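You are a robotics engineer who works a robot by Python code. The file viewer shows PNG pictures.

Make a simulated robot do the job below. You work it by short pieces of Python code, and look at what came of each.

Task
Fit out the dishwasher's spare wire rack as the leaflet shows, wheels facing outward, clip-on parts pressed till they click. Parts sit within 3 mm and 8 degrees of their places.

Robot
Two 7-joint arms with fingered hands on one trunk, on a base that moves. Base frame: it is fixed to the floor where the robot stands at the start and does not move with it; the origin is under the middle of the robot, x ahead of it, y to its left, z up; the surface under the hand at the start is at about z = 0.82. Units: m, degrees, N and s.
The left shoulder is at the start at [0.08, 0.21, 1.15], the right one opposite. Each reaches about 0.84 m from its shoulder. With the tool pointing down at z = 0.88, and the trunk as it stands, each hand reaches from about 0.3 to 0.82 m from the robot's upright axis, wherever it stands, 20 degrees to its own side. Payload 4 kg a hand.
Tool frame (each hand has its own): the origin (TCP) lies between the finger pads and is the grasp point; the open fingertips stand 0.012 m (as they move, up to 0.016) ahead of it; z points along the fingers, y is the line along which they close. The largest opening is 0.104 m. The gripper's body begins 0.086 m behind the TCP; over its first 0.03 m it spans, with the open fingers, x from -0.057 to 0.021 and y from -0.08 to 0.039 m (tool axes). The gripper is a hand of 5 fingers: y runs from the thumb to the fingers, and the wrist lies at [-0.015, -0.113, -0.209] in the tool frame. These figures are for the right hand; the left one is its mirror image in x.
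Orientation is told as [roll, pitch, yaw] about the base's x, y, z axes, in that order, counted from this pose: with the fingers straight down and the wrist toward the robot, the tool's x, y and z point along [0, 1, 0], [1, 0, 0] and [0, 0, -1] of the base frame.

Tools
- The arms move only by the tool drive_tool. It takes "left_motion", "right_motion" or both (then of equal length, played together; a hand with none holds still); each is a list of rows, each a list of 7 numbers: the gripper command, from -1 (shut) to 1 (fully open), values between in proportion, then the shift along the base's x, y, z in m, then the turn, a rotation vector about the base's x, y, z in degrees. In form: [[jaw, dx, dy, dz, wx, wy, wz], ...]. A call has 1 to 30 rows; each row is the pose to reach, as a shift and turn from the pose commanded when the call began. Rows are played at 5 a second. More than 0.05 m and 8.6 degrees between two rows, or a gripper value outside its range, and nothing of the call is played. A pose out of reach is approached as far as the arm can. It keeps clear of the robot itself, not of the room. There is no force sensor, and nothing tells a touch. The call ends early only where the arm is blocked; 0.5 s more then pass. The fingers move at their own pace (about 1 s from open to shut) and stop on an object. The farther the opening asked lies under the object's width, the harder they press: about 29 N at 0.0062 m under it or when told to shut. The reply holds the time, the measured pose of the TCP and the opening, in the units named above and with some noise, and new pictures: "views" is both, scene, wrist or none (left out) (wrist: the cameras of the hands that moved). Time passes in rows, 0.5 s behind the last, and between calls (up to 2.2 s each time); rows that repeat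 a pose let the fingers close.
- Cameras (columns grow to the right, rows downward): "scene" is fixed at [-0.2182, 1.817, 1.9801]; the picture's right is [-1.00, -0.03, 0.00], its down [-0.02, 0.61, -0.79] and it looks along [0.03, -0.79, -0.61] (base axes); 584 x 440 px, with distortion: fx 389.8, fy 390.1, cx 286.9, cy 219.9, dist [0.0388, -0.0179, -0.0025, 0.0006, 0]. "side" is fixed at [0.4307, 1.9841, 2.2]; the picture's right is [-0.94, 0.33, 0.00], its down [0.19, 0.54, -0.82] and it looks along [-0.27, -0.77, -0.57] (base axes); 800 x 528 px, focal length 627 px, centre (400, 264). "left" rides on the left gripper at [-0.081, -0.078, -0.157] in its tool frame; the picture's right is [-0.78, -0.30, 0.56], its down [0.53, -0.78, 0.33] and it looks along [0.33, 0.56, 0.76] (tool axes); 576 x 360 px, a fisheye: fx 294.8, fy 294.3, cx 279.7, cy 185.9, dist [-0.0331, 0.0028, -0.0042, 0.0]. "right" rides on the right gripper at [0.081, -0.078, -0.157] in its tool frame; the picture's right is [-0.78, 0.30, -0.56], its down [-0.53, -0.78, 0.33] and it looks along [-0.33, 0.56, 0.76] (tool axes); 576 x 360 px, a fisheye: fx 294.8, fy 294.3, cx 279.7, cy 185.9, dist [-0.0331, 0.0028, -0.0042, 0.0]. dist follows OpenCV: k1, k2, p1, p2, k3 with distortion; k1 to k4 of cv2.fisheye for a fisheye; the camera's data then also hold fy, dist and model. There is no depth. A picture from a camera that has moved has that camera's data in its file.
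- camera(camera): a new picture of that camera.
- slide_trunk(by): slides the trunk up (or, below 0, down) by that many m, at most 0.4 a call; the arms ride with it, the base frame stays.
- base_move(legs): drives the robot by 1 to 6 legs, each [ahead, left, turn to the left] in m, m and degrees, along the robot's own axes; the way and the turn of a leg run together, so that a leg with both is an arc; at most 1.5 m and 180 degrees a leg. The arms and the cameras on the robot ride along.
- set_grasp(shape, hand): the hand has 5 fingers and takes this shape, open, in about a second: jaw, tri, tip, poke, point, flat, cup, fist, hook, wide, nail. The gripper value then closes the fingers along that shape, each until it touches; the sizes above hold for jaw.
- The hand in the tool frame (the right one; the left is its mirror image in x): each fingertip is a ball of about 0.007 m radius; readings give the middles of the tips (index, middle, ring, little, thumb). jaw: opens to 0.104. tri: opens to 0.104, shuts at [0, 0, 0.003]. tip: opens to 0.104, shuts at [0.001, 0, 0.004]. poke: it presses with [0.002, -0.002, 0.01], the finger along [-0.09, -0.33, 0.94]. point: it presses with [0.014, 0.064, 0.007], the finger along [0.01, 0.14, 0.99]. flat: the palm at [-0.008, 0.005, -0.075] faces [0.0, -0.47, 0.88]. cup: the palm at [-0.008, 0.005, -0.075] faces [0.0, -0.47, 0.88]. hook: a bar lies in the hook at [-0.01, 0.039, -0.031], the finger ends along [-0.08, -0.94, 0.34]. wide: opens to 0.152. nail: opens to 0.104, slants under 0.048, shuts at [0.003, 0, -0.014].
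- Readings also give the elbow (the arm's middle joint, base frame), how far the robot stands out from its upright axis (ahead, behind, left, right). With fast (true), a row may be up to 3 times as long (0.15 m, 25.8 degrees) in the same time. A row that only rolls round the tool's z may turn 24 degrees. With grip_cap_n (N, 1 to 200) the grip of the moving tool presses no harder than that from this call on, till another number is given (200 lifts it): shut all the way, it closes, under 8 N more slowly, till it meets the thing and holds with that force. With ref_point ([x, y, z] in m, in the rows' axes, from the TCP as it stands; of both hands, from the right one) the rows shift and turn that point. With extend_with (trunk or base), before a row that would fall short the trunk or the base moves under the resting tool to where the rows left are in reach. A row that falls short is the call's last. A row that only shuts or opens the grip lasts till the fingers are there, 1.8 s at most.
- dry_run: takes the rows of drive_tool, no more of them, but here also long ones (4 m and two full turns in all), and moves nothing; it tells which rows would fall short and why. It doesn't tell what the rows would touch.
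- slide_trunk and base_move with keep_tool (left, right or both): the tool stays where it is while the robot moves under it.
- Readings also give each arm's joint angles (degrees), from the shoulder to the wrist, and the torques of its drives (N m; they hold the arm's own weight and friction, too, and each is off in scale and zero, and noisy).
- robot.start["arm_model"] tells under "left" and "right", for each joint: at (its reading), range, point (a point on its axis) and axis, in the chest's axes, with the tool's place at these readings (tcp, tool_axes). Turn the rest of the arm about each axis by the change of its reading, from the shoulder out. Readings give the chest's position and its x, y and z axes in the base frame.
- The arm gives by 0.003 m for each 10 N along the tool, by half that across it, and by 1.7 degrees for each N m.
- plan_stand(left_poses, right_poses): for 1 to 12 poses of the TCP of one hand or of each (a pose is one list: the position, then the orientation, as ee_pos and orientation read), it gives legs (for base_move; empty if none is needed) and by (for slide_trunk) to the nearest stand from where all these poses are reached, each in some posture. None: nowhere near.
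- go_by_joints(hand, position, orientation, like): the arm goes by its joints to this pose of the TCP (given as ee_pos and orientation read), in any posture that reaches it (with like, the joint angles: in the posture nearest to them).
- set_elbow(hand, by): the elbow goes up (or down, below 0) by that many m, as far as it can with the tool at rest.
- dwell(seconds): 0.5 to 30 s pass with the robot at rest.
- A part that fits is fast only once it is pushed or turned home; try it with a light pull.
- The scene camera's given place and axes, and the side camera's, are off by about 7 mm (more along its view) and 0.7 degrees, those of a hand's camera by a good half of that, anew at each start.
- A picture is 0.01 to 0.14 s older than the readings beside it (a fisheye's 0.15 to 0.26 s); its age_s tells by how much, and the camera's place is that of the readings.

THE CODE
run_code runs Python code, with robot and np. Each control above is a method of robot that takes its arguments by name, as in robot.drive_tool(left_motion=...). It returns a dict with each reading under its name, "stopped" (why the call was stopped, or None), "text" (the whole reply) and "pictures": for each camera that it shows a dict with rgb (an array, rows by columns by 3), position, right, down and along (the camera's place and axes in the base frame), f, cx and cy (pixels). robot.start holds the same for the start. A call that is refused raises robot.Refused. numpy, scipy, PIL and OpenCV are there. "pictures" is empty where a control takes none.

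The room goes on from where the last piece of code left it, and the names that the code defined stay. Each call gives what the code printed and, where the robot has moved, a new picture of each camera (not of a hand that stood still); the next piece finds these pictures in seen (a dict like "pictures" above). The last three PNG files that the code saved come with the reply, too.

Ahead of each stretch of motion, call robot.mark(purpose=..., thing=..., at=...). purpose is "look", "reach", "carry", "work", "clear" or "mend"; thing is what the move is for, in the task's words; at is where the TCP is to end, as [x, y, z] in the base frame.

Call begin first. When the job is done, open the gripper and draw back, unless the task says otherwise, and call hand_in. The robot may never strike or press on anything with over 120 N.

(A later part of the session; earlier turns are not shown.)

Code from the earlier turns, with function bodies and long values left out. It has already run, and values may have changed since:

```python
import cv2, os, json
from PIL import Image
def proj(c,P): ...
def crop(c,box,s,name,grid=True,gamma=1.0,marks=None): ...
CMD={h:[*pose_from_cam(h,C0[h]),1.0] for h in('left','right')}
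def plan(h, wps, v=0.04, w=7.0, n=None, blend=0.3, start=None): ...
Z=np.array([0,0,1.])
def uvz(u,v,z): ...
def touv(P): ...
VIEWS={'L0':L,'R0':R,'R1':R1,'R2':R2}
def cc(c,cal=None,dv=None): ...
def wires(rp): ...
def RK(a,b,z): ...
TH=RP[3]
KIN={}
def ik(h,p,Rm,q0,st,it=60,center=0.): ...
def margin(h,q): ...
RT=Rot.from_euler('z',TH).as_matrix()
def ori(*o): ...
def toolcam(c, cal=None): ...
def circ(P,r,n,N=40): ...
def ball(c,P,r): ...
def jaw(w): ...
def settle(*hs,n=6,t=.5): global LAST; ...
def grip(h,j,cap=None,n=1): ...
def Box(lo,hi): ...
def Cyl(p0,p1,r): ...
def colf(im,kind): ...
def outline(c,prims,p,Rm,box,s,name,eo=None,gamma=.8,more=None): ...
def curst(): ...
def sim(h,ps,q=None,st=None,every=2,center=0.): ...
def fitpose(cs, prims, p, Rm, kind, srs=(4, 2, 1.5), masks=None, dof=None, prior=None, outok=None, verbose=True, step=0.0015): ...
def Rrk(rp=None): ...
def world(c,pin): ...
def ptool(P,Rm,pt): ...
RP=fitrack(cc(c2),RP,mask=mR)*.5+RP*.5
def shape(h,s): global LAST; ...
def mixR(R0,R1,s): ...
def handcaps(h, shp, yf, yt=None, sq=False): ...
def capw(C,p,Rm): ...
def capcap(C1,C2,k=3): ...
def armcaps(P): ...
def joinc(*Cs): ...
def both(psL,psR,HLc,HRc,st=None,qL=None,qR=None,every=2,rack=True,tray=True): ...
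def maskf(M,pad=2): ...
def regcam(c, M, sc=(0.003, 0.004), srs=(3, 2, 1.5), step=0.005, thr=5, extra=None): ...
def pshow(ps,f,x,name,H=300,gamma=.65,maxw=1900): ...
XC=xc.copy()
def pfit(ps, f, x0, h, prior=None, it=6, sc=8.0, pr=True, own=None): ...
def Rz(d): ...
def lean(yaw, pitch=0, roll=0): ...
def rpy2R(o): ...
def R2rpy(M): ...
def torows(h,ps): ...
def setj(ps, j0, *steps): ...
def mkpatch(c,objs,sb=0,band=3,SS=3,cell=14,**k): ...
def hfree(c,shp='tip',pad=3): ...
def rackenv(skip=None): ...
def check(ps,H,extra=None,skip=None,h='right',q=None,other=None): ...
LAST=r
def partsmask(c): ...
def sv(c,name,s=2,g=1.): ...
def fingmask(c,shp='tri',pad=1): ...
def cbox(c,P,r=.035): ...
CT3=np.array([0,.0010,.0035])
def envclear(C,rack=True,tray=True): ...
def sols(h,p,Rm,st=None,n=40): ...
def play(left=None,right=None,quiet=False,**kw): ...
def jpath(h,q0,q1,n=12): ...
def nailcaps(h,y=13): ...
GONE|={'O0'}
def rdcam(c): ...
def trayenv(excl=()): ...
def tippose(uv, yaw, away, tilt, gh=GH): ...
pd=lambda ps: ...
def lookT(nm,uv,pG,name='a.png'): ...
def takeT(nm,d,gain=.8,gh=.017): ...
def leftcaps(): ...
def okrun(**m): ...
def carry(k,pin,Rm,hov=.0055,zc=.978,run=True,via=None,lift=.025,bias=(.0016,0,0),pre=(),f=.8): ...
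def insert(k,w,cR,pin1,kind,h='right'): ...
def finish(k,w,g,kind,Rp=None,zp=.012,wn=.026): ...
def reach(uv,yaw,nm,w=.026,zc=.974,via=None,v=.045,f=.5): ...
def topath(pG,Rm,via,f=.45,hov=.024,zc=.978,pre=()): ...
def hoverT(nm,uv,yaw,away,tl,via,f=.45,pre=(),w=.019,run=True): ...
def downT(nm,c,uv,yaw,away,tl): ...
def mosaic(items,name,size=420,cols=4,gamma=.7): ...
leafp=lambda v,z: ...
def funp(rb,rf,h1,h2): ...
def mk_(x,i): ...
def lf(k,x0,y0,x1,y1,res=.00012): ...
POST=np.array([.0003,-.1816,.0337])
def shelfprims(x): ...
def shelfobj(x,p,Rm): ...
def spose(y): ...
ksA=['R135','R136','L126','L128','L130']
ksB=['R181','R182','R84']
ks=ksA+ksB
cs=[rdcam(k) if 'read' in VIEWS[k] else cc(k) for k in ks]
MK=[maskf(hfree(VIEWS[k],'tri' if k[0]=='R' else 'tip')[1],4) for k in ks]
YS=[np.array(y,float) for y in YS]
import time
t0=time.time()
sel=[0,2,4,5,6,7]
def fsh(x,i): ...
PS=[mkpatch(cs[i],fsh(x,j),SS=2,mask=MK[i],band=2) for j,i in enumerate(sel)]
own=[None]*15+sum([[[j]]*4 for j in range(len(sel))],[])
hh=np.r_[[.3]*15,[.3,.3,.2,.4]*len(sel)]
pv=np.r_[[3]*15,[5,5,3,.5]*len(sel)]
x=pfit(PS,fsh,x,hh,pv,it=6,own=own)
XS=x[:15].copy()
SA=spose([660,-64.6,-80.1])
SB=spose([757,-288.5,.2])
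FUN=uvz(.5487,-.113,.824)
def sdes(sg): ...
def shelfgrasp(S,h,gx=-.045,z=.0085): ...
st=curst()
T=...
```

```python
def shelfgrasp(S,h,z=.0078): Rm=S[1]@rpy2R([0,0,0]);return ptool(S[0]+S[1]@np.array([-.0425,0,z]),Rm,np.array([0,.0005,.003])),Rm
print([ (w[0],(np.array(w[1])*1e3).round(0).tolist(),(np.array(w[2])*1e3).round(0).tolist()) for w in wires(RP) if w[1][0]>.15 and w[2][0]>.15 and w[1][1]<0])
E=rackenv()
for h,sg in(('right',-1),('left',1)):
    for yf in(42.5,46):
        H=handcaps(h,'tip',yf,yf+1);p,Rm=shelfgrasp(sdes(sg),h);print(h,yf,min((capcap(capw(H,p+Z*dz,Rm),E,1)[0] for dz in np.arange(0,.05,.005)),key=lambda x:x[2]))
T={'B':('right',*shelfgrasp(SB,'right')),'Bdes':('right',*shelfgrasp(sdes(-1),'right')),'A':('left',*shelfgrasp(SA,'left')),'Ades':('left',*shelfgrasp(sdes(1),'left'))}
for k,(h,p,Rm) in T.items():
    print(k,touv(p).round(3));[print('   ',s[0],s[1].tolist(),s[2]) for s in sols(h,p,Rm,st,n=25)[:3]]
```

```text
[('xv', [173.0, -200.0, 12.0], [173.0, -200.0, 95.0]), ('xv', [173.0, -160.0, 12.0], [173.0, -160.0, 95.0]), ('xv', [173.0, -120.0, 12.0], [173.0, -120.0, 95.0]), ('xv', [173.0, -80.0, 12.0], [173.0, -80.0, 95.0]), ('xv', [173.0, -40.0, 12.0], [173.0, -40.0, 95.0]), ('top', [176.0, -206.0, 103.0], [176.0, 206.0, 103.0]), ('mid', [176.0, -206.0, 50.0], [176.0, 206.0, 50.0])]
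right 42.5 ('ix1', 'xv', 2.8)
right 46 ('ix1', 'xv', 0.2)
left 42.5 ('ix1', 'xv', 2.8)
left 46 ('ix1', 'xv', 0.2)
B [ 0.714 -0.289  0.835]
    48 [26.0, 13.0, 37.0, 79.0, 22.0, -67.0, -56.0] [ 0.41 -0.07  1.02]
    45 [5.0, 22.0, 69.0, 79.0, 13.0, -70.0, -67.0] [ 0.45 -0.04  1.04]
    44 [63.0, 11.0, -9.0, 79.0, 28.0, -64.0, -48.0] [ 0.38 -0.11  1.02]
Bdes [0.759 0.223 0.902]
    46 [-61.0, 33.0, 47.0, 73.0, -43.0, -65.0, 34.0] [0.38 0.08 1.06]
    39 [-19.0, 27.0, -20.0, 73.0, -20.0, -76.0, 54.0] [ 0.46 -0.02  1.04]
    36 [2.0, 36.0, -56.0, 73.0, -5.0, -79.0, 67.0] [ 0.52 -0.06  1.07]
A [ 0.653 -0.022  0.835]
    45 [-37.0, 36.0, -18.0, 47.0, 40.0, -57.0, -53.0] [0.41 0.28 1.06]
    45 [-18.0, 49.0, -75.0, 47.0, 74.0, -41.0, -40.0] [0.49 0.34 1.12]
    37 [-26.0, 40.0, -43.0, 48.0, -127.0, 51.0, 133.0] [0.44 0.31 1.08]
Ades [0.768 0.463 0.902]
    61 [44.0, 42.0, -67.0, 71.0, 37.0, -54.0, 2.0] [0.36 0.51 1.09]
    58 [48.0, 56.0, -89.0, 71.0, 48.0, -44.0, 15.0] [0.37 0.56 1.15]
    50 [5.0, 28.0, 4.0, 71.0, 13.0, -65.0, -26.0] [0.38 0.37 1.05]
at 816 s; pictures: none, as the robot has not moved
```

```python
FH=.0262
def funpose(yaw,P=None): Rm=ori(0,0,yaw);return ptool((FUN if P is None else P)+Z*FH,Rm,CT3),Rm
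pB,RB_=shelfgrasp(SB,'right');pF,RF=funpose(-55)
pr0,Rr0=CMD['right'][:2];pl0,Rl0=CMD['left'][:2]
psR=plan('right',[(pr0*[1,1,0]+Z*.974,None,None,.025),(uvz(.58,.04,.972),mixR(Rr0,RB_,.45),None),(pB+Z*.075,RB_,None)],v=.045,w=7.5,blend=.35)
psL=plan('left',[(uvz(.50,.56,.985),mixR(Rl0,RF,.1),None),(uvz(.545,.07,.98),mixR(Rl0,RF,.8),None),(pF+Z*.055,RF,None),(pF+Z*.012,None,None,.016)],v=.045,w=7.5,blend=.35)
print(len(psR),len(psL))
HL=handcaps('left','tri',31,32);HR=handcaps('right','tri',32,33)
oL,oR=both(psL,psR,HL,HR,every=3,rack=False,tray=False);print(okrun(left=psL,right=psR))
```

```text
15 24
0 L [ 107.   81. -110.   88.  108.  -40.  -45.] 0 (172, 'table') R [-34. -10. -12. 123.  -7. -77.   7.] 24 (147, 'table') ('upper', 'cam', 207.3)
3 L [ 103.   91. -120.  109.   92.  -25.  -19.] 4 (171, 'table') R [-25. -18.  -3. 132.  -2. -77.   2.] 15 (162, 'table') ('upper', 'cam', 252.2)
6 L [  95.   86. -123.  125.   54.  -30.   18.] 12 (173, 'table') R [-14. -22.  19. 132.  15. -74. -12.] 15 (147, 'shelf') ('cam', 'cam', 318.8)
9 L [  76.   68. -122.  131.   32.  -51.   35.] 16 (171, 'table') R [ -8. -11.  42. 118.  27. -78. -31.] 29 (124, 'shelf') ('cam', 'upper', 294.8)
12 L [  46.   50. -111.  126.   24.  -69.   39.] 21 (170, 'table') R [  6.  13.  55.  99.  18. -83. -52.] 32 (106, 'table') ('cam', 'upper', 154.5)
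15 L [ 11.  42. -91. 109.  22. -73.  37.] 38 (160, 'table') R [ 15.  20.  51.  91.  15. -82. -55.] 33 (98, 'table') ('cam', 'upper', 52.4)
18 L [-19.  44. -78.  84.  22. -63.  36.] 52 (116, 'table') R [ 18.  19.  48.  91.  16. -81. -54.] 34 (98, 'table') ('cam', 'upper', -50.0)
21 L [-32.  44. -72.  67.  22. -53.  33.] 62 (70, 'table') R [ 20.  18.  44.  91.  17. -81. -53.] 34 (98, 'table') ('cam', 'elbow', -55.4)
23 L [-33.  42. -70.  65.  21. -51.  32.] 63 (54, 'table') R [ 22.  18.  42.  91.  17. -81. -52.] 34 (98, 'table') ('cam', 'elbow', -65.8)
left hand would fall short: row 19, 20, 21, 22, 23, 24 (row 19: the arm would meet the other arm; short by 0.02 m and 1.0 degrees; the last pose is in reach with the trunk moved by 0.05 m; with extend_with the robot looks for a place from which the rows are in reach)
left fingertips at the last pose, as now bent (base frame): [[0.54, -0.187, 0.879], [0.538, -0.162, 0.912], [0.551, -0.152, 0.92], [0.559, -0.145, 0.927], [0.521, -0.154, 0.88]]
right fingertips at the last pose, as now bent (base f
False
at 816 s; pictures: scene, side
```

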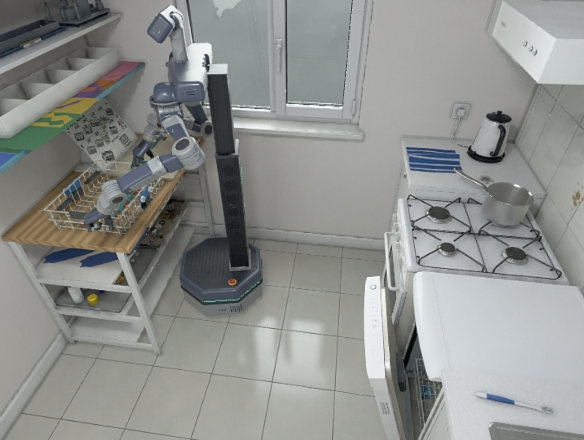

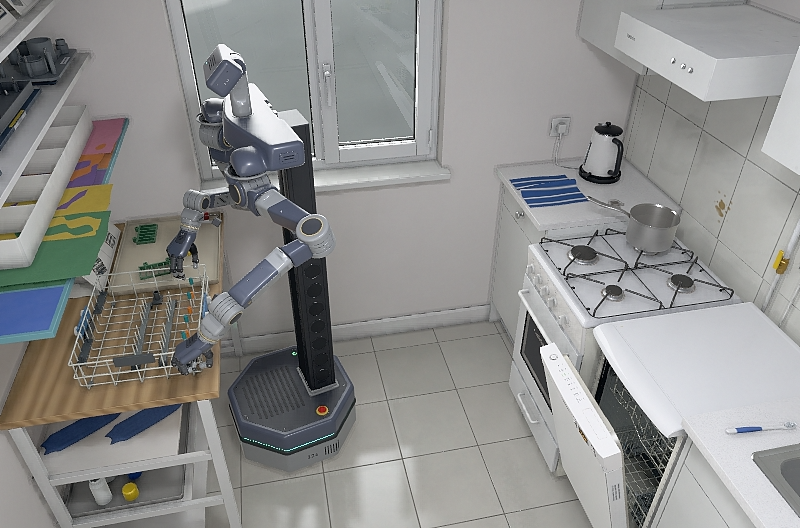

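```python
LCs={}
for yaw in(-30,-55,-75):
    pF,RF=funpose(yaw);Cs=[]
    for dz in(0,.06,.12):
        q,e,P=ik('left',pF+Z*dz,RF,np.array([-33,42,-70,65,21,-51,32.]),st,center=.05);Cs.append(joinc(armcaps(P),capw(HL,pF+Z*dz,RF)))
    LCs[yaw]=joinc(*Cs);print(yaw,q.round(),margin('left',q))
for uvz_,yaw in[((.714,-.289,.91),0),((.66,-.29,.92),0),((.62,-.29,.92),0),((.58,-.29,.92),0),((.54,-.29,.93),0),((.54,-.26,.945),15)]:
    p=uvz(*uvz_);Rm=ori(0,0,yaw);out=[]
    for s in sols('right',p,Rm,st,n=40):
        q,e,P=ik('right',p,Rm,s[1],st);C=joinc(armcaps(P),capw(HR,p,Rm));out.append(([capcap(C,LCs[y],1)[0][2] for y in LCs],envclear(C,False,False),s[0],s[1].tolist(),s[2].tolist()))
    print(uvz_);[print('   ',o) for o in sorted([o for o in out if o[1][0]>15 and o[2]>8],key=lambda o:-max(o[0]))[:3]]
```

```text
-30 [-41.  48. -62.  76.  11. -81.  58.] 34.274913059882905
-55 [-31.  50. -66.  78.  27. -67.  32.] 47.587686532863046
-75 [-27.  53. -69.  75.  46. -60.   6.] 55.07405244597237
(0.714, -0.289, 0.91)
    ([63.4, 63.7, 57.9], (99, 'table'), 16, [-69.0, -50.0, 84.0, 91.0, 53.0, -49.0, -6.0], [0.3, -0.3, 1.13])
    ([63.4, 63.7, 57.9], (28, 'rwall'), 12, [95.0, 85.0, -129.0, 91.0, -123.0, 16.0, -145.0], [0.37, -0.37, 1.31])
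    ([63.4, 63.7, 57.9], (32, 'rwall'), 10, [90.0, 91.0, -137.0, 91.0, -137.0, 10.0, -123.0], [0.4, -0.37, 1.34])
(0.66, -0.29, 0.92)
    ([46.8, 44.5, 46.1], (108, 'rwall'), 20, [-54.0, -46.0, 81.0, 99.0, 53.0, -54.0, -13.0], [0.25, -0.27, 1.11])
    ([46.8, 44.5, 46.1], (108, 'rwall'), 15, [-53.0, -32.0, 92.0, 99.0, -134.0, 65.0, 157.0], [0.27, -0.21, 1.06])
    ([-28.5, -4.5, 22.3], (108, 'rwall'), 22, [85.0, 9.0, -24.0, 99.0, 30.0, -81.0, -45.0], [0.35, -0.1, 1.02])
(0.62, -0.29, 0.92)
    ([51.5, 44.3, 42.2], (108, 'rwall'), 31, [-39.0, -35.0, 82.0, 104.0, 50.0, -64.0, -27.0], [0.23, -0.2, 1.07])
    ([51.5, 44.3, 42.2], (108, 'rwall'), 19, [-39.0, -34.0, 82.0, 104.0, -130.0, 64.0, 153.0], [0.23, -0.2, 1.07])
    ([-28.2, -9.3, 15.5], (108, 'rwall'), 29, [76.0, 4.0, -7.0, 104.0, 30.0, -86.0, -53.0], [0.35, -0.07, 1.02])
(0.58, -0.29, 0.92)
    ([44.4, 61.8, 56.0], (93, 'sill'), 31, [-26.0, -35.0, 76.0, 108.0, 53.0, -65.0, -33.0], [0.2, -0.17, 1.08])
    ([44.4, 61.8, 56.0], (93, 'sill'), 24, [-27.0, -36.0, 76.0, 108.0, -126.0, 65.0, 148.0], [0.2, -0.17, 1.08])
    ([-18.6, 4.8, 26.8], (93, 'sill'), 26, [-1.0, -1.0, 77.0, 108.0, 34.0, -89.0, -58.0], [0.34, -0.06, 1.02])
(0.54, -0.29, 0.93)
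    ([25.9, 75.1, 85.9], (79, 'sill'), 35, [-11.0, -29.0, 75.0, 112.0, -127.0, 75.0, 136.0], [0.21, -0.11, 1.06])
    ([25.9, 75.1, 85.9], (79, 'sill'), 19, [-20.0, -47.0, 69.0, 112.0, 62.0, -59.0, -33.0], [0.15, -0.18, 1.12])
    ([-0.8, 20.8, 40.4], (79, 'sill'), 22, [23.0, -5.0, 59.0, 112.0, -142.0, 93.0, 119.0], [0.32, -0.05, 1.02])
(0.54, -0.26, 0.945)
    ([21.9, 70.3, 68.7], (109, 'rwall'), 24, [-21.0, -42.0, 74.0, 113.0, 67.0, -71.0, -47.0], [0.17, -0.17, 1.1])
    ([21.9, 70.3, 68.7], (109, 'rwall'), 20, [-22.0, -46.0, 73.0, 113.0, -111.0, 68.0, 134.0], [0.16, -0.18, 1.11])
    ([-7.2, 13.6, 31.6], (109, 'rwall'), 11, [9.0, -3.0, 72.0, 113.0, 41.0, -104.0, -71.0], [0.33, -0.05, 1.02])
at 816 s; pictures: none, as the robot has not moved
```

```python
q0=np.array(LAST['right_joint angles']);pW=pB+Z*.085
q1,e,P=ik('right',pW,RB_,np.array([-64,-46,84,91,53,-49,-6.]),st);print(q1.round(),e,touv(P[3]).round(2))
for q,P,p_,Rm in jpath('right',q0,q1,10):
    C=joinc(armcaps(P),capw(HR,p_,Rm));print(touv(p_).round(3),np.round(R2rpy(RT.T@Rm)),capcap(C,E,1)[0],envclear(C,False,False))
pF,RF=funpose(-55)
for via in[[(.51,.05,.972),(.53,-.18,.94)],[(.48,.05,.972),(.50,-.22,.95)]]:
    psR=plan('right',[(pr0*[1,1,0]+Z*.974,None,None,.025),(uvz(*via[0]),mixR(Rr0,RB_,.3),None),(uvz(*via[1]),mixR(Rr0,RB_,.6),None),(pW,RB_,None)],v=.045,w=7.5,blend=.35)
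    psR=psR+[psR[-1]]*(len(psL)-len(psR));d=robot.dry_run(left_motion=torows('left',psL),right_motion=torows('right',psR));print(d['text'][:260]);print([k for k in d])
```

```text
[-69. -49.  86.  92.  53. -52.  -6.] 1.0433153798757856e-05 [ 0.3  -0.3   1.12]
[0.511 0.193 0.954] [-0. -0. 50.] ('th0', 'top', 20.8) (142, 'table')
[0.514 0.16  0.912] [ 3.  6. 47.] ('thIP', 'top', -10.4) (98, 'table')
[0.52  0.119 0.876] [ 5. 10. 43.] ('md2', 'lv', -6.2) (58, 'table')
[0.529 0.071 0.847] [ 6. 14. 38.] ('ix2', 'mid', 16.2) (27, 'table')
[0.544 0.017 0.826] [ 6. 17. 32.] ('palm', 'mid', 71.0) (13, 'table')
[ 0.566 -0.042  0.816] [ 5. 18. 26.] ('cam', 'top', 123.1) (12, 'table')
[ 0.595 -0.105  0.819] [ 3. 16. 19.] ('cam', 'top', 169.5) (12, 'table')
[ 0.63  -0.168  0.836] [ 2. 13. 12.] ('cam', 'top', 224.3) (17, 'table')
[ 0.67  -0.23   0.869] [0. 8. 6.] ('cam', 'top', 283.5) (54, 'table')
[ 0.714 -0.289  0.92 ] [-0. -0.  0.] ('cam', 'top', 345.4) (98, 'shelf')
every row is in reach
left fingertips at the last pose, as now bent (base frame): [[0.54, -0.187, 0.879], [0.538, -0.162, 0.912], [0.551, -0.152, 0.92], [0.559, -0.145, 0.927], [0.521, -0.154, 0.88]]
right fingertips at the last pose, as now bent (base frame):
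['stopped', 'text', 'every row is in reach', 'left fingertips at the last pose, as now bent (base frame)', 'right fingertips at the last pose, as now bent (base frame)', 'pictures']
every row is in reach
left fingertips at the last pose, as now bent (base frame): [[0.54, -0.187, 0.879], [0.538, -0.162, 0.912], [0.551, -0.152, 0.92], [0.559, -0.145, 0.927], [0.521, -0.154, 0.88]]
right fingertips at the last pose, as now bent (base frame):
['stopped', 'text', 'every row is in reach', 'left fingertips at the last pose, as now bent (base frame)', 'right fingertips at the last pose, as now bent (base frame)', 'pictures']
at 816 s; pictures: scene, side
```

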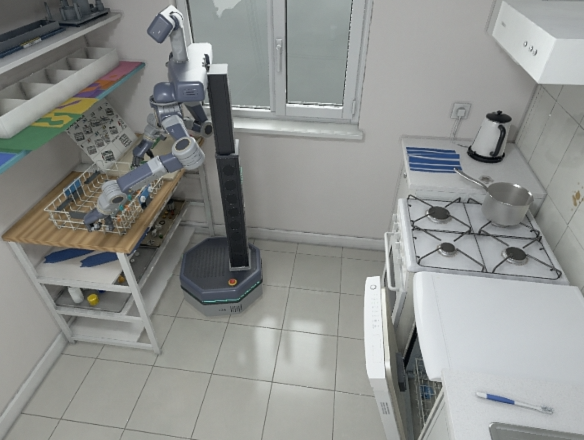

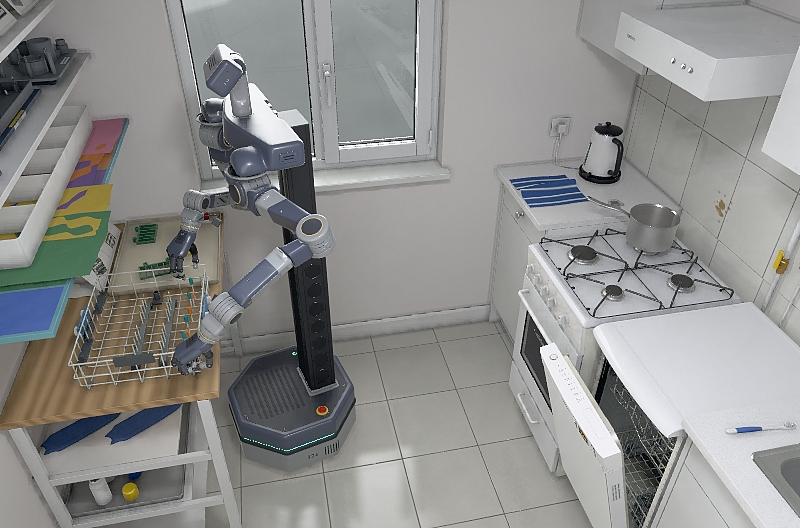

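```python
via=[(.51,.05,.972),(.53,-.18,.945)]
psR=plan('right',[(pr0*[1,1,0]+Z*.974,None,None,.025),(uvz(*via[0]),mixR(Rr0,RB_,.3),None),(uvz(*via[1]),mixR(Rr0,RB_,.6),None),(pW,RB_,None)],v=.045,w=7.5,blend=.4)
robot.mark(purpose='reach',thing='yellow funnel',at=pF.tolist())
shape('left','tri')
psL=plan('left',[(uvz(.50,.56,.985),mixR(Rl0,RF,.1),None),(uvz(.545,.08,.982),mixR(Rl0,RF,.75),None)],v=.045,w=7.5,blend=.4,n=len(psR));psL=setj(psL,1,(2,jaw(.05)))
print(len(psR),len(psL));oL,oR=both(psL,psR,handcaps('left','tri',59,60),HR,every=4,rack=False,tray=False)
print(min((capcap(capw(handcaps('left','tri',59,60),x[0],x[1]),E,1)[0] for x in psL),key=lambda x:x[2]),min((capcap(capw(HR,x[0],x[1]),E,1)[0] for x in psR),key=lambda x:x[2]))
if okrun(left=psL,right=psR):
    play(left=psL,right=psR,grip_cap_n=200);cL,cR=settle('left','right');print(touv(LAST['right_elbow']),touv(LAST['left_elbow']));sv(cL,'a.png');sv(cR,'b.png')
```

```text
17 17
0 L [ 107.   81. -110.   88.  108.  -40.  -45.] 0 (172, 'table') R [-34. -10. -12. 123.  -7. -77.   7.] 24 (146, 'table') ('upper', 'cam', 207.5)
4 L [ 100.   92. -123.  115.   82.  -23.   -6.] 7 (173, 'table') R [-26. -35.   1. 140.  -0. -68.   1.] 7 (160, 'table') ('upper', 'cam', 266.2)
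8 L [  86.   76. -123.  130.   38.  -42.   31.] 17 (173, 'table') R [ -5. -47.  37. 135.  48. -64. -38.] 12 (143, 'table') ('upper', 'upper', 320.0)
12 L [  50.   52. -113.  127.   23.  -68.   41.] 20 (171, 'table') R [-24. -22.  75. 113.  46. -78. -41.] 34 (123, 'table') ('cam', 'upper', 224.1)
16 L [ 15.  43. -93. 113.  22. -76.  39.] 34 (171, 'table') R [-70. -37.  98.  92.  46. -61. -15.] 29 (98, 'shelf') ('cam', 'upper', 158.4)
('th0', 'top', 36.2) ('th0', 'top', 25.1)
left t 822.7 pos [0.5519, 0.0229, 0.9812] [-0.2, -0.1, -47.5] err mm [ 1.4  2.3 -0.8] deg [-0.2  0.1 -0. ] w 0.0499 q [17.4, 42.7, -94.2, 114.4, 21.5, -75.4, 38.8]
right t 822.7 pos [0.6806, -0.3666, 0.9203] [0.2, -0.2, -6.0] err mm [ 2.  -2.4  0.5] deg [ 0.2 -0.2  0. ] w 0.05 q [-68.2, -42.3, 92.4, 92.5, 49.4, -56.8, -11.5]
shot L137
  left act-cmd [ 0.4  1.4 -1.1] [-0.19 -0.03 -0.07] read-cmd [ 1.8  2.3 -0.9] w 0.0499 tips [[-8.8, 31.8, 3.8], [8.2, 32.6, 3.7], [0.0, -32.8, 2.9]]
shot R202
  right act-cmd [ 3.8 -2.6  1. ] [ 0.01 -0.23 -0.1 ] read-cmd [ 2.3 -2.2  0.2] w 0.05 tips [[9.0, 32.4, 4.0], [-8.8, 31.7, 4.1], [-0.1, -32.7, 2.4]]
[ 0.30425382 -0.27068774  1.0988    ] [0.43246307 0.45382381 1.1017    ]
at 823 s; pictures: scene, right, left, side, a.png, b.png
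```

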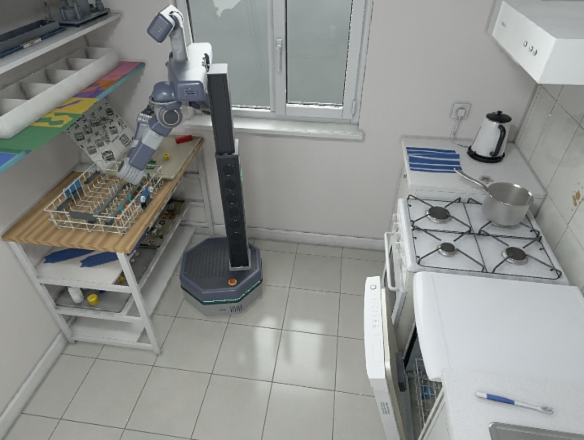

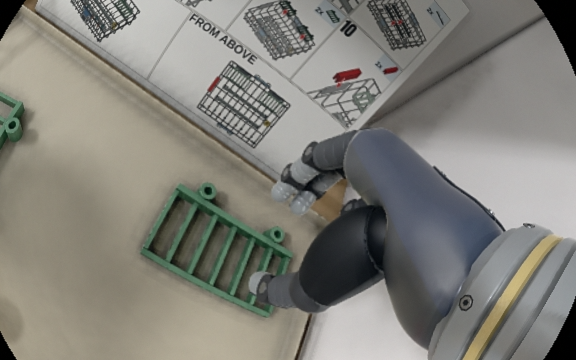

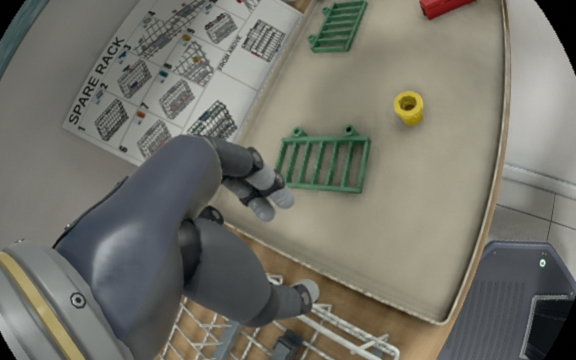

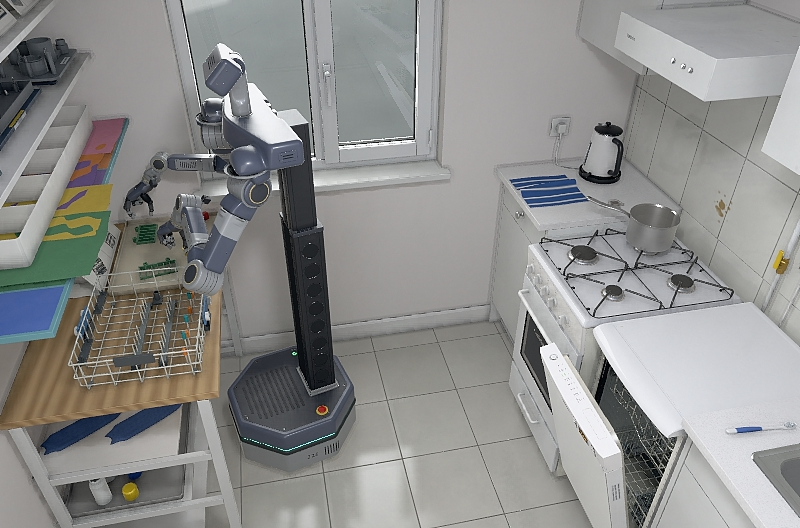

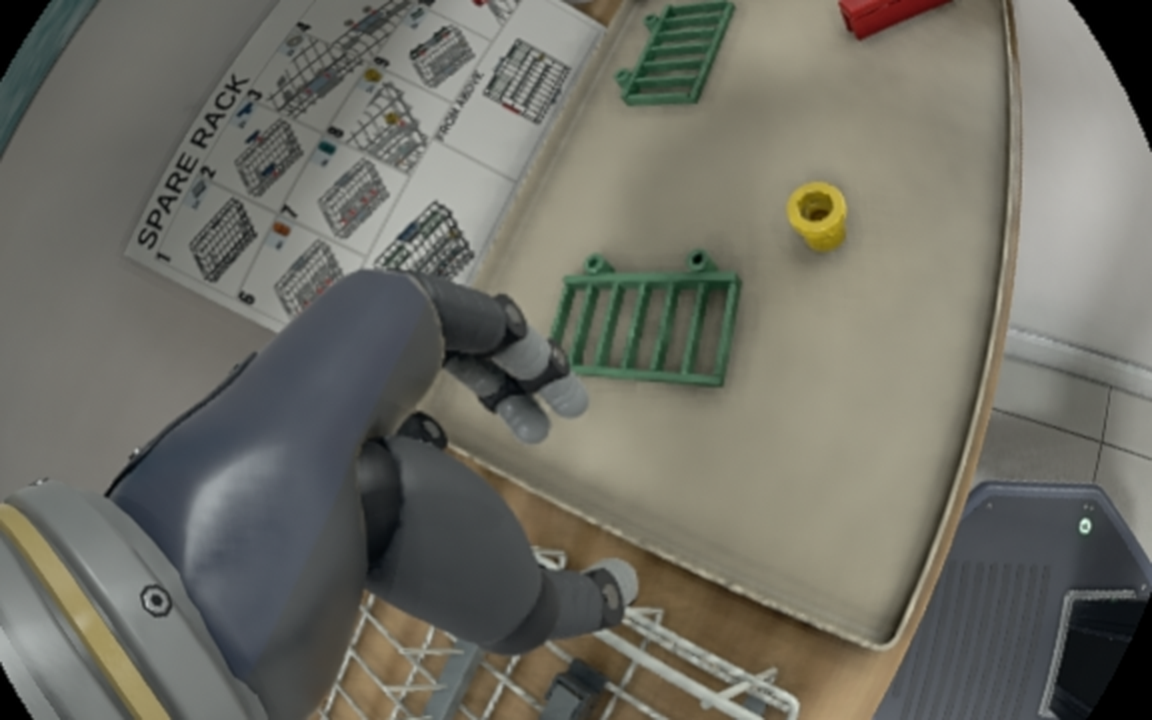

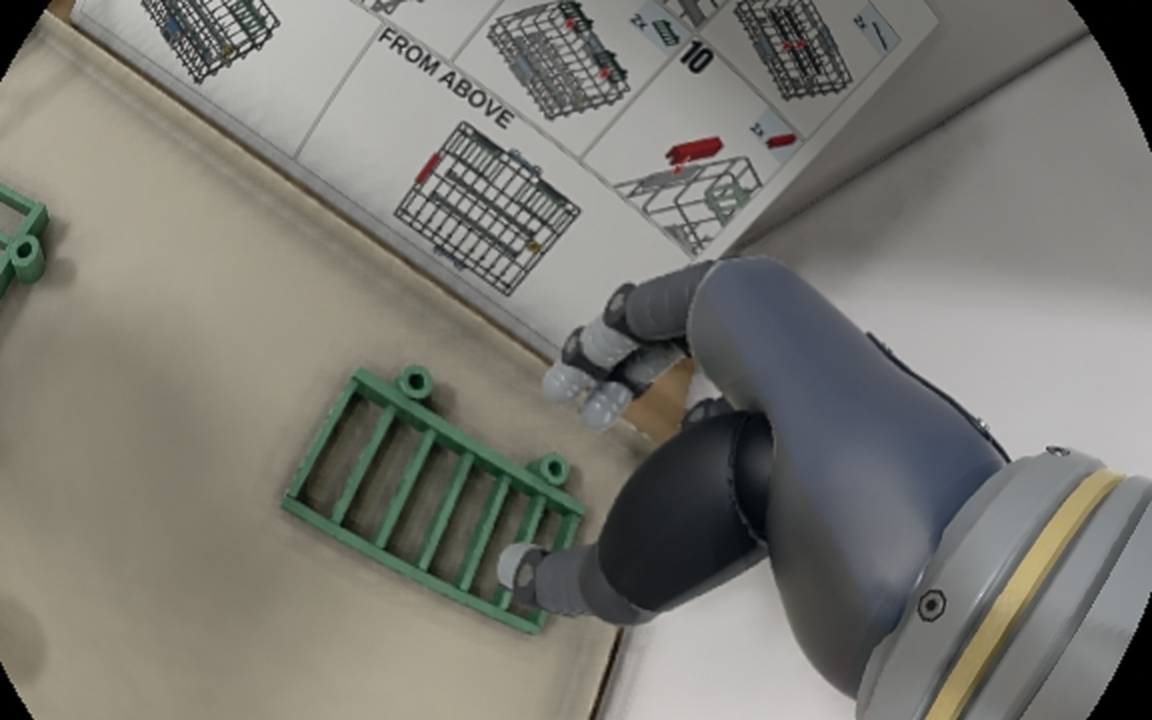

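```python
FP=funp(.0136,.0178,.0225,.030)
def funfit(cams,masks,pose,dof=(0,1,2),prior=3,srs=(5,3,1.5),name='a.png',more=None):
    B=np.eye(6)[:,list(dof)];pv=np.broadcast_to(prior,len(dof))*np.array([1e-3]*3+[np.pi/180]*3)[list(dof)];ctr=np.array([0,0,FH]);prs=[Cyl(x[1]-ctr,x[2]-ctr,x[3]) for x in FP]
    p,Rm,Eo=fitpose(cams,prs,pose[0]+pose[1]@ctr,pose[1],'yellow',srs=srs,masks=masks,dof=B,prior=pv,step=.0008);T=[]
    for c,e in zip(cams,Eo):
        b,s=cbox(c,p-Rm@ctr*.5,.04);t=outline(c,prs,p,Rm,b,s*.8,name,e,more=more);T.append(np.pad(t,((0,644-t.shape[0]),(0,644-t.shape[1]),(0,0))))
    Image.fromarray(np.hstack(T)).save(name);return p-Rm@ctr,Rm
w=funfit([rdcam(cL)],None,(FUN,np.eye(3)),dof=(0,1),prior=5);print(touv(w[0]))
pF,RF=funpose(-55,(w[0]+FUN)/2)
ps=plan('left',[(pF+Z*.06,RF,None),(pF,None,None,.014)],v=.04,w=7.5,blend=.35)
oL,oR=both(ps,[CMD['right']],HL,HR,every=3,rack=False,tray=False);print(min((capcap(capw(HL,x[0],x[1]),joinc(E,trayenv(['funnel'])),1)[0] for x in ps),key=lambda x:x[2]))
if okrun(left=ps):
    play(left=ps);cL=settle('left');pin=funfit([toolcam(cL)],[fingmask(cL)],(CT3+[0,0,FH+(cL['read'][0][2]-pF[2])],np.diag([1.,-1,-1])),dof=(0,1,2),prior=[4,4,1],srs=(7,4,1.5));print((pin[0]*1e3).round(1))
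```

```text
fit n [220] med 0.25 d mm [1.2 2.9 0. ] deg [0. 0. 0.] sd [0.09 0.13]
[ 0.54954968 -0.1100306   0.824     ]
0 L [ 14.  42. -92. 112.  21. -76.  38.] 35 (168, 'table') R [-69. -40.  95.  92.  48. -59. -13.] 26 (98, 'shelf') ('cam', 'upper', 158.0)
3 L [-10.  42. -81.  93.  21. -68.  37.] 47 (133, 'table') R [-69. -38.  96.  92.  47. -60. -14.] 28 (98, 'shelf') ('cam', 'upper', 122.4)
6 L [-29.  45. -73.  73.  23. -57.  34.] 58 (95, 'table') R [-69. -38.  96.  92.  47. -60. -14.] 28 (98, 'shelf') ('cam', 'upper', 104.1)
9 L [-32.  41. -70.  66.  20. -51.  32.] 64 (55, 'table') R [-69. -38.  96.  92.  47. -60. -14.] 28 (98, 'shelf') ('cam', 'upper', 123.3)
11 L [-33.  40. -68.  64.  19. -50.  30.] 62 (42, 'table') R [-69. -38.  96.  92.  47. -60. -14.] 28 (98, 'shelf') ('cam', 'fore', 128.6)
('md0', 'funnel', 3.7)
left t 826.1 pos [0.5338, -0.1674, 0.8532] [-0.2, 0.0, -61.0] err mm [ 0.4  2.  -0.5] deg [-0.1  0.2  0.2] w 0.0499 q [-29.8, 45.6, -80.9, 65.1, 23.3, -47.5, 39.2]
shot L138
  left act-cmd [ 0.9  3.  -1.9] [-0.05  0.12  0.33] read-cmd [ 0.4  2.  -0.5] w 0.0499 tips [[-8.8, 31.8, 3.8], [8.2, 32.6, 3.7], [0.0, -32.8, 2.9]]
fit n [193] med 0.17 d mm [-1.1  1.2  1.2] deg [0. 0. 0.] sd [0.12 0.13 0.23]
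[-1.1  2.2 30.4]
at 827 s; pictures: scene, left, side, a.png
```

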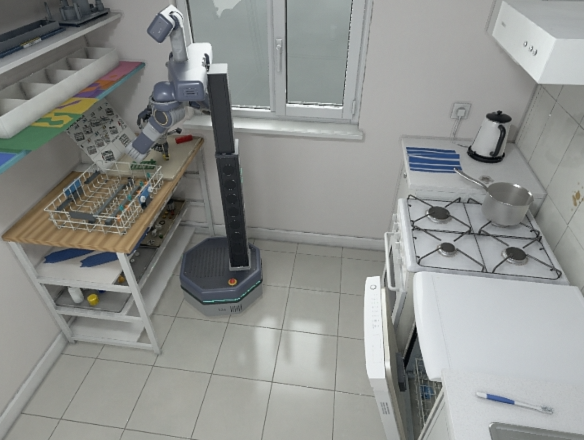

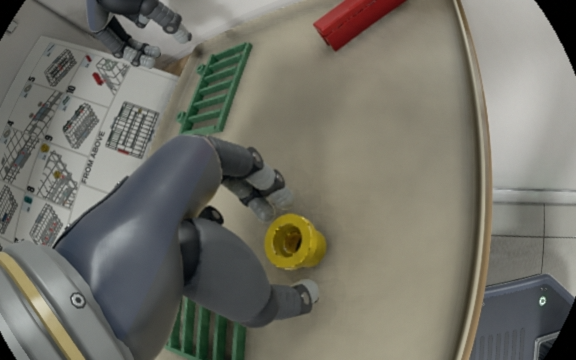

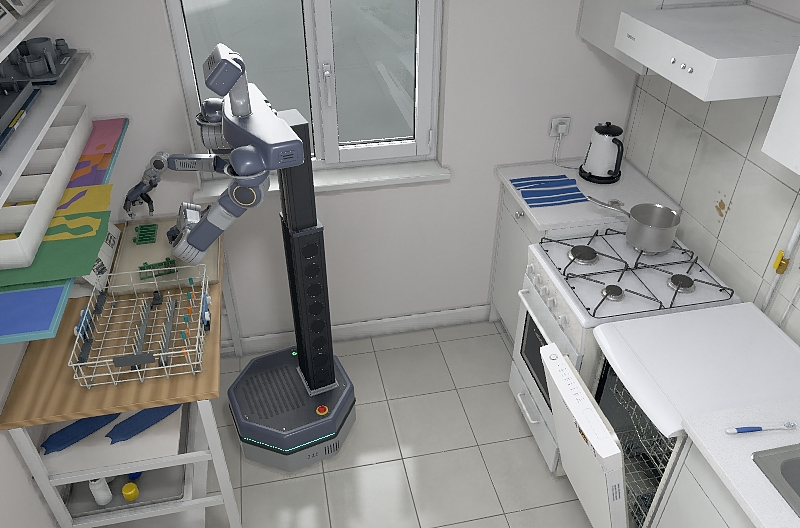

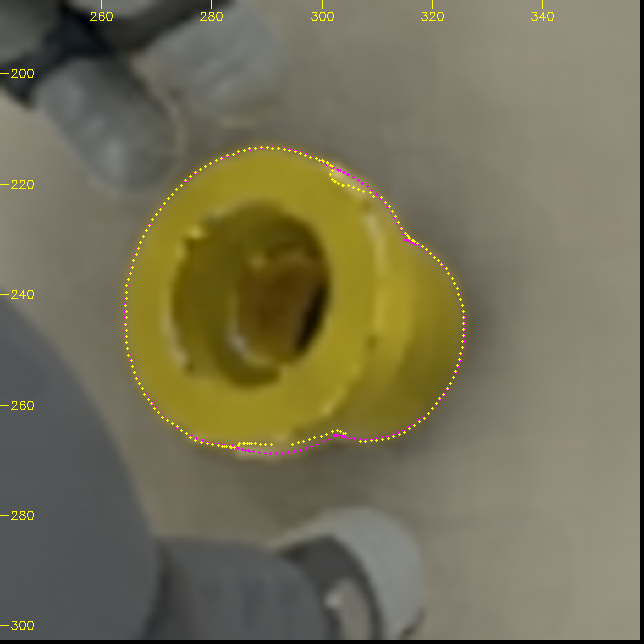

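```python
grip('left',-1,cap=8);GONE.add('funnel');cL=settle('left')
pin=funfit([toolcam(cL)],[fingmask(cL)],(np.array([0,.001,.0297]),np.diag([1.,-1,-1])),dof=range(5),prior=[2,2,1,3,3],srs=(3,1.5));print((pin[0]*1e3).round(1),np.degrees(pin[1][:2,2]).round(1))
```

```text
left t 827.9 pos [0.5338, -0.1674, 0.8533] [-0.2, 0.0, -61.0] err mm [ 0.4  2.  -0.4] deg [-0.1  0.2  0.2] w 0.0309 q [-29.8, 45.6, -80.9, 65.1, 23.3, -47.5, 39.2]
shot L139
  left act-cmd [ 1.   3.  -1.9] [-0.04  0.12  0.34] read-cmd [ 0.4  2.  -0.5] w 0.0312 tips [[-8.3, 22.1, 3.6], [9.3, 19.7, 3.3], [0.3, -23.3, 3.0]]
fit n [132] med 0.10 d mm [-1.6 -0.9 -0.1] deg [-0.3  0.7  0. ] sd [0.19 0.2  0.29 7.28 5.89]
[-1.2  0.2 29.6] [-0.7 -0.3]
at 828 s; pictures: scene, left, side, a.png
```

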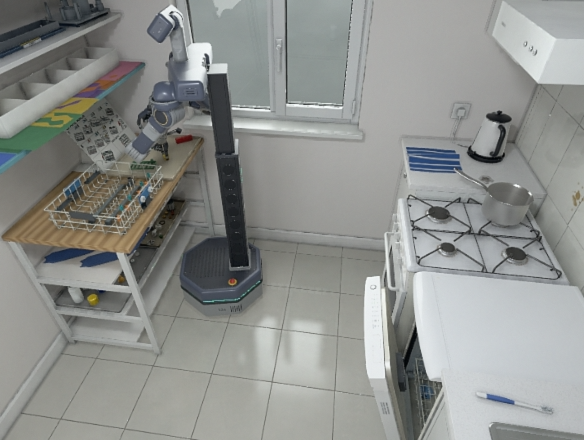

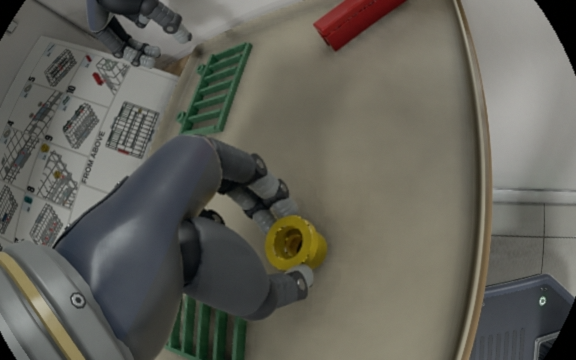

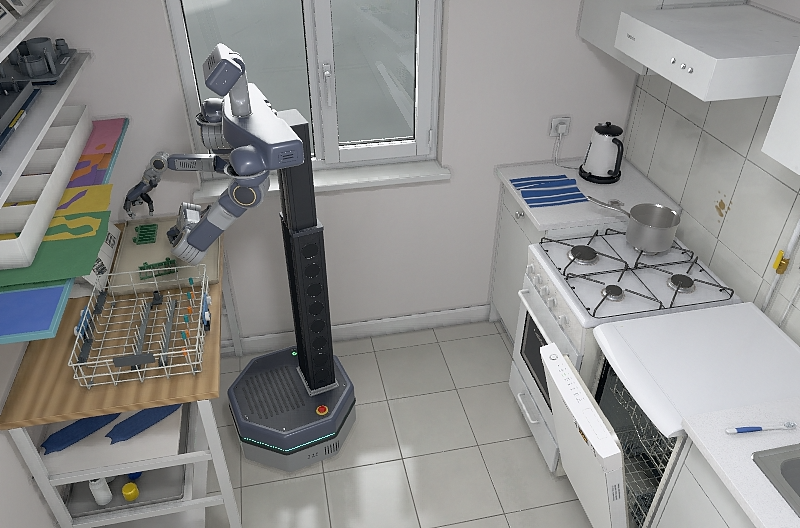

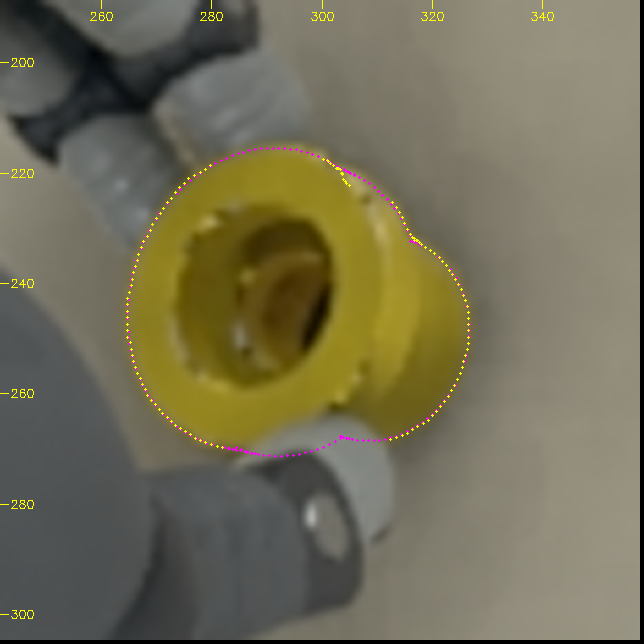

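```python
def funcaps(pin): return ['funb','funf'],np.array([pin[0]+pin[1][:,2]*.012,pin[0]+pin[1][:,2]*.026]),np.array([pin[0]+pin[1][:,2]*.013,pin[0]+pin[1][:,2]*.027]),np.array([.017,.018])
def rightcaps(shp='tri',y=32): q,P,_,_=sim('right',[CMD['right']],every=0)[0];return joinc(armcaps(P),capw(handcaps('right',shp,y),*CMD['right'][:2]))
print(XC[11:].round(1))
PT=RK(*POST);Rm=lean(0);pT=PT+Z*.009+Rrk()@[.0012,0,0]-Rm@pin[0];p=CMD['left'][0]
ps=plan('left',[(p+Z*.025,None,None,.013),(uvz(.585,.02,.99),mixR(CMD['left'][1],Rm,.7),None,.04),(pT*[1,1,0]+Z*.99,Rm,None),(pT,None,None,.017)],v=.04,w=7.5,blend=.33)
check(ps,handcaps('left','tri',22,24),funcaps(pin),h='left',other=rightcaps())
if okrun(left=ps):
    robot.mark(purpose='carry',thing='yellow funnel',at=(pT-Z*.022).tolist());play(left=ps);cL=settle('left');sv(cL,'b.png',2.5,.8)
```

```text
[   0.3 -181.6    9.8    6.7   33.7   15.9   25.2   -2.8    3.3]
19 rows; rack ('funf', 'lv', 12.8) other ('cam', 'upper', 119.5) env (22, 'table') margin 23 err 0 q [ 12.  13. -62.  97. -11. -74.  39.]
left t 832.6 pos [0.6556, 0.0937, 0.8993] [0.1, -0.1, -8.0] err mm [-0.1 -2.5 -1.8] deg [ 0.1 -0.1  0.2] w 0.0298 q [23.5, 30.5, -90.1, 97.0, -0.5, -75.3, 58.3]
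shot L140
  left act-cmd [-0.1 -0.9 -1.4] [ 0.17 -0.14  0.2 ] read-cmd [-0.2 -2.6 -1.7] w 0.0298 tips [[-8.3, 22.1, 3.6], [9.3, 19.8, 2.9], [-2.5, -23.1, 3.4]]
at 833 s; pictures: scene, left, side, b.png
```

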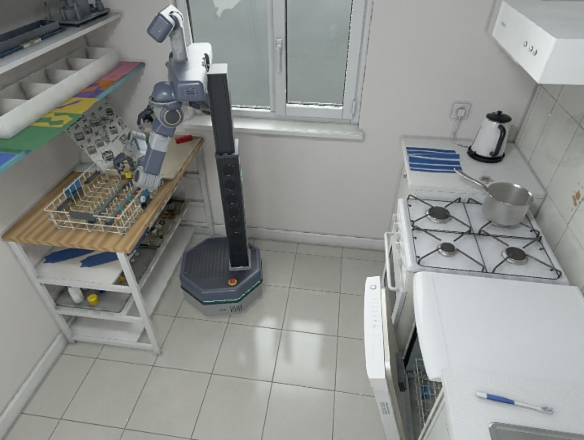

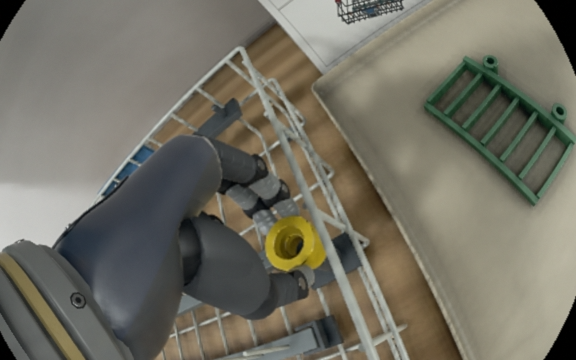

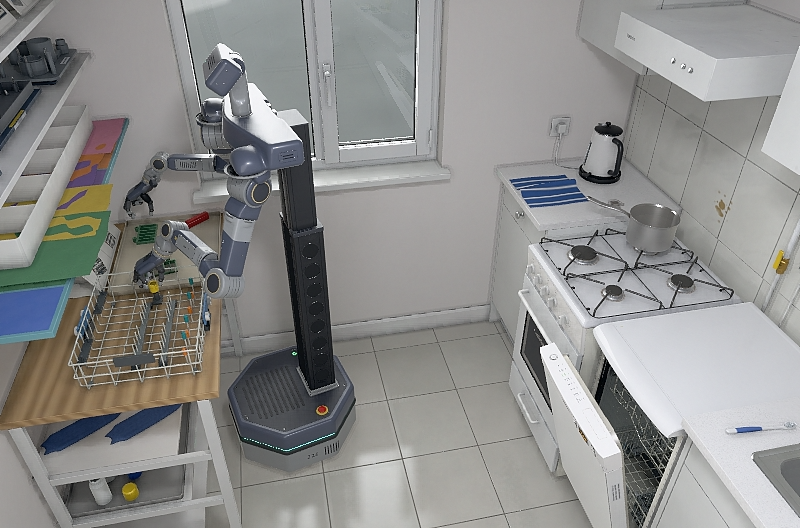

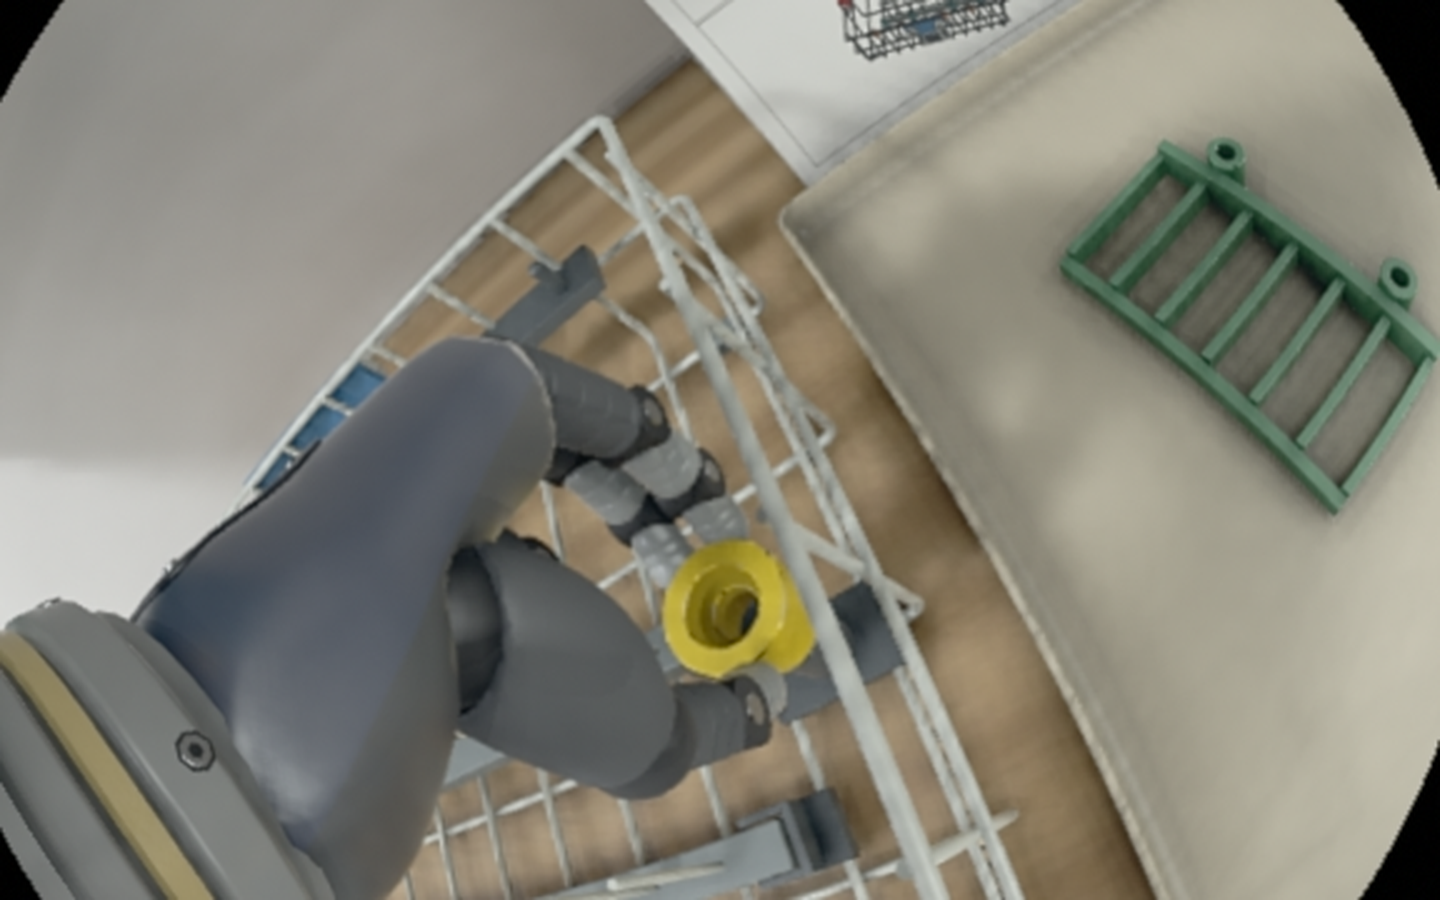

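```python
def colmask(c,kind,pad=2): return cv2.dilate((colf(np.asarray(c['rgb'],np.float32),kind)>.5).astype(np.uint8),np.ones((2*pad+1,)*2,np.uint8))
def rimmask(g,r=.0045):
    M=np.zeros((360,576),np.uint8)
    for t in np.linspace(-.12,.12,160): P=RK(t,-.218,.103);cv2.fillPoly(M,[np.round(proj(g,ball(g,P,r))).astype(np.int32)],1)
    return M
def funmeas(c,pin,name='a.png'):
    g=regcam(c,hfree(c,'tri')[1]|partsmask(cc(c))|colmask(c,'yellow')|colmask(c,'green'));fm_=fingmask(c);rm=maskf(rimmask(g),0)
    pin1=funfit([toolcam(c)],[lambda uv,P=None:fm_(uv)&rm(uv)],pin,dof=range(5),prior=[2,2,.4,3,3],srs=(4,2.5,1.5),name='c.png');w=world(g,pin1)
    print('foot-post',((w[0]-PT)@Rrk()*1e3).round(2),'tilt',np.degrees(w[1][:,2]@Rrk())[:2].round(1),'in tool',(pin1[0]*1e3).round(1))
    b,s=cbox(g,PT,.05);mk=[circ(RK(POST[0],POST[1],z),.0098,Z) for z in(.0033,.0337)]+[np.array([RK(POST[0]+i*.0159,POST[1]+j*.0252,.0033) for i,j in((1,1),(1,-1),(-1,-1),(-1,1),(1,1))])];crop(g,b,s*1.2,name,marks=mk,gamma=.6);return w,pin1,g
w,pin1,g=funmeas(cL,pin)
```

```text
fitrack n 117 med 0.31 uvz [0.645  0.3469 0.8289] yaw -8.15 []
reg L140 205 shift(a,b,z) [ 0.9  0.1 -0.2] [-0.27 -0.22 -0.18]
fit n [90] med 0.16 d mm [-0.6 -0.6 -0.4] deg [0.8 2.9 0. ] sd [ 0.29  0.31  0.44 10.61 14.29]
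foot-post [ 1.28 -0.1   7.79] tilt [ 0.2 -3.6] in tool [-0.5 -0.7 29.2]
at 833 s; pictures: c.png, a.png
```

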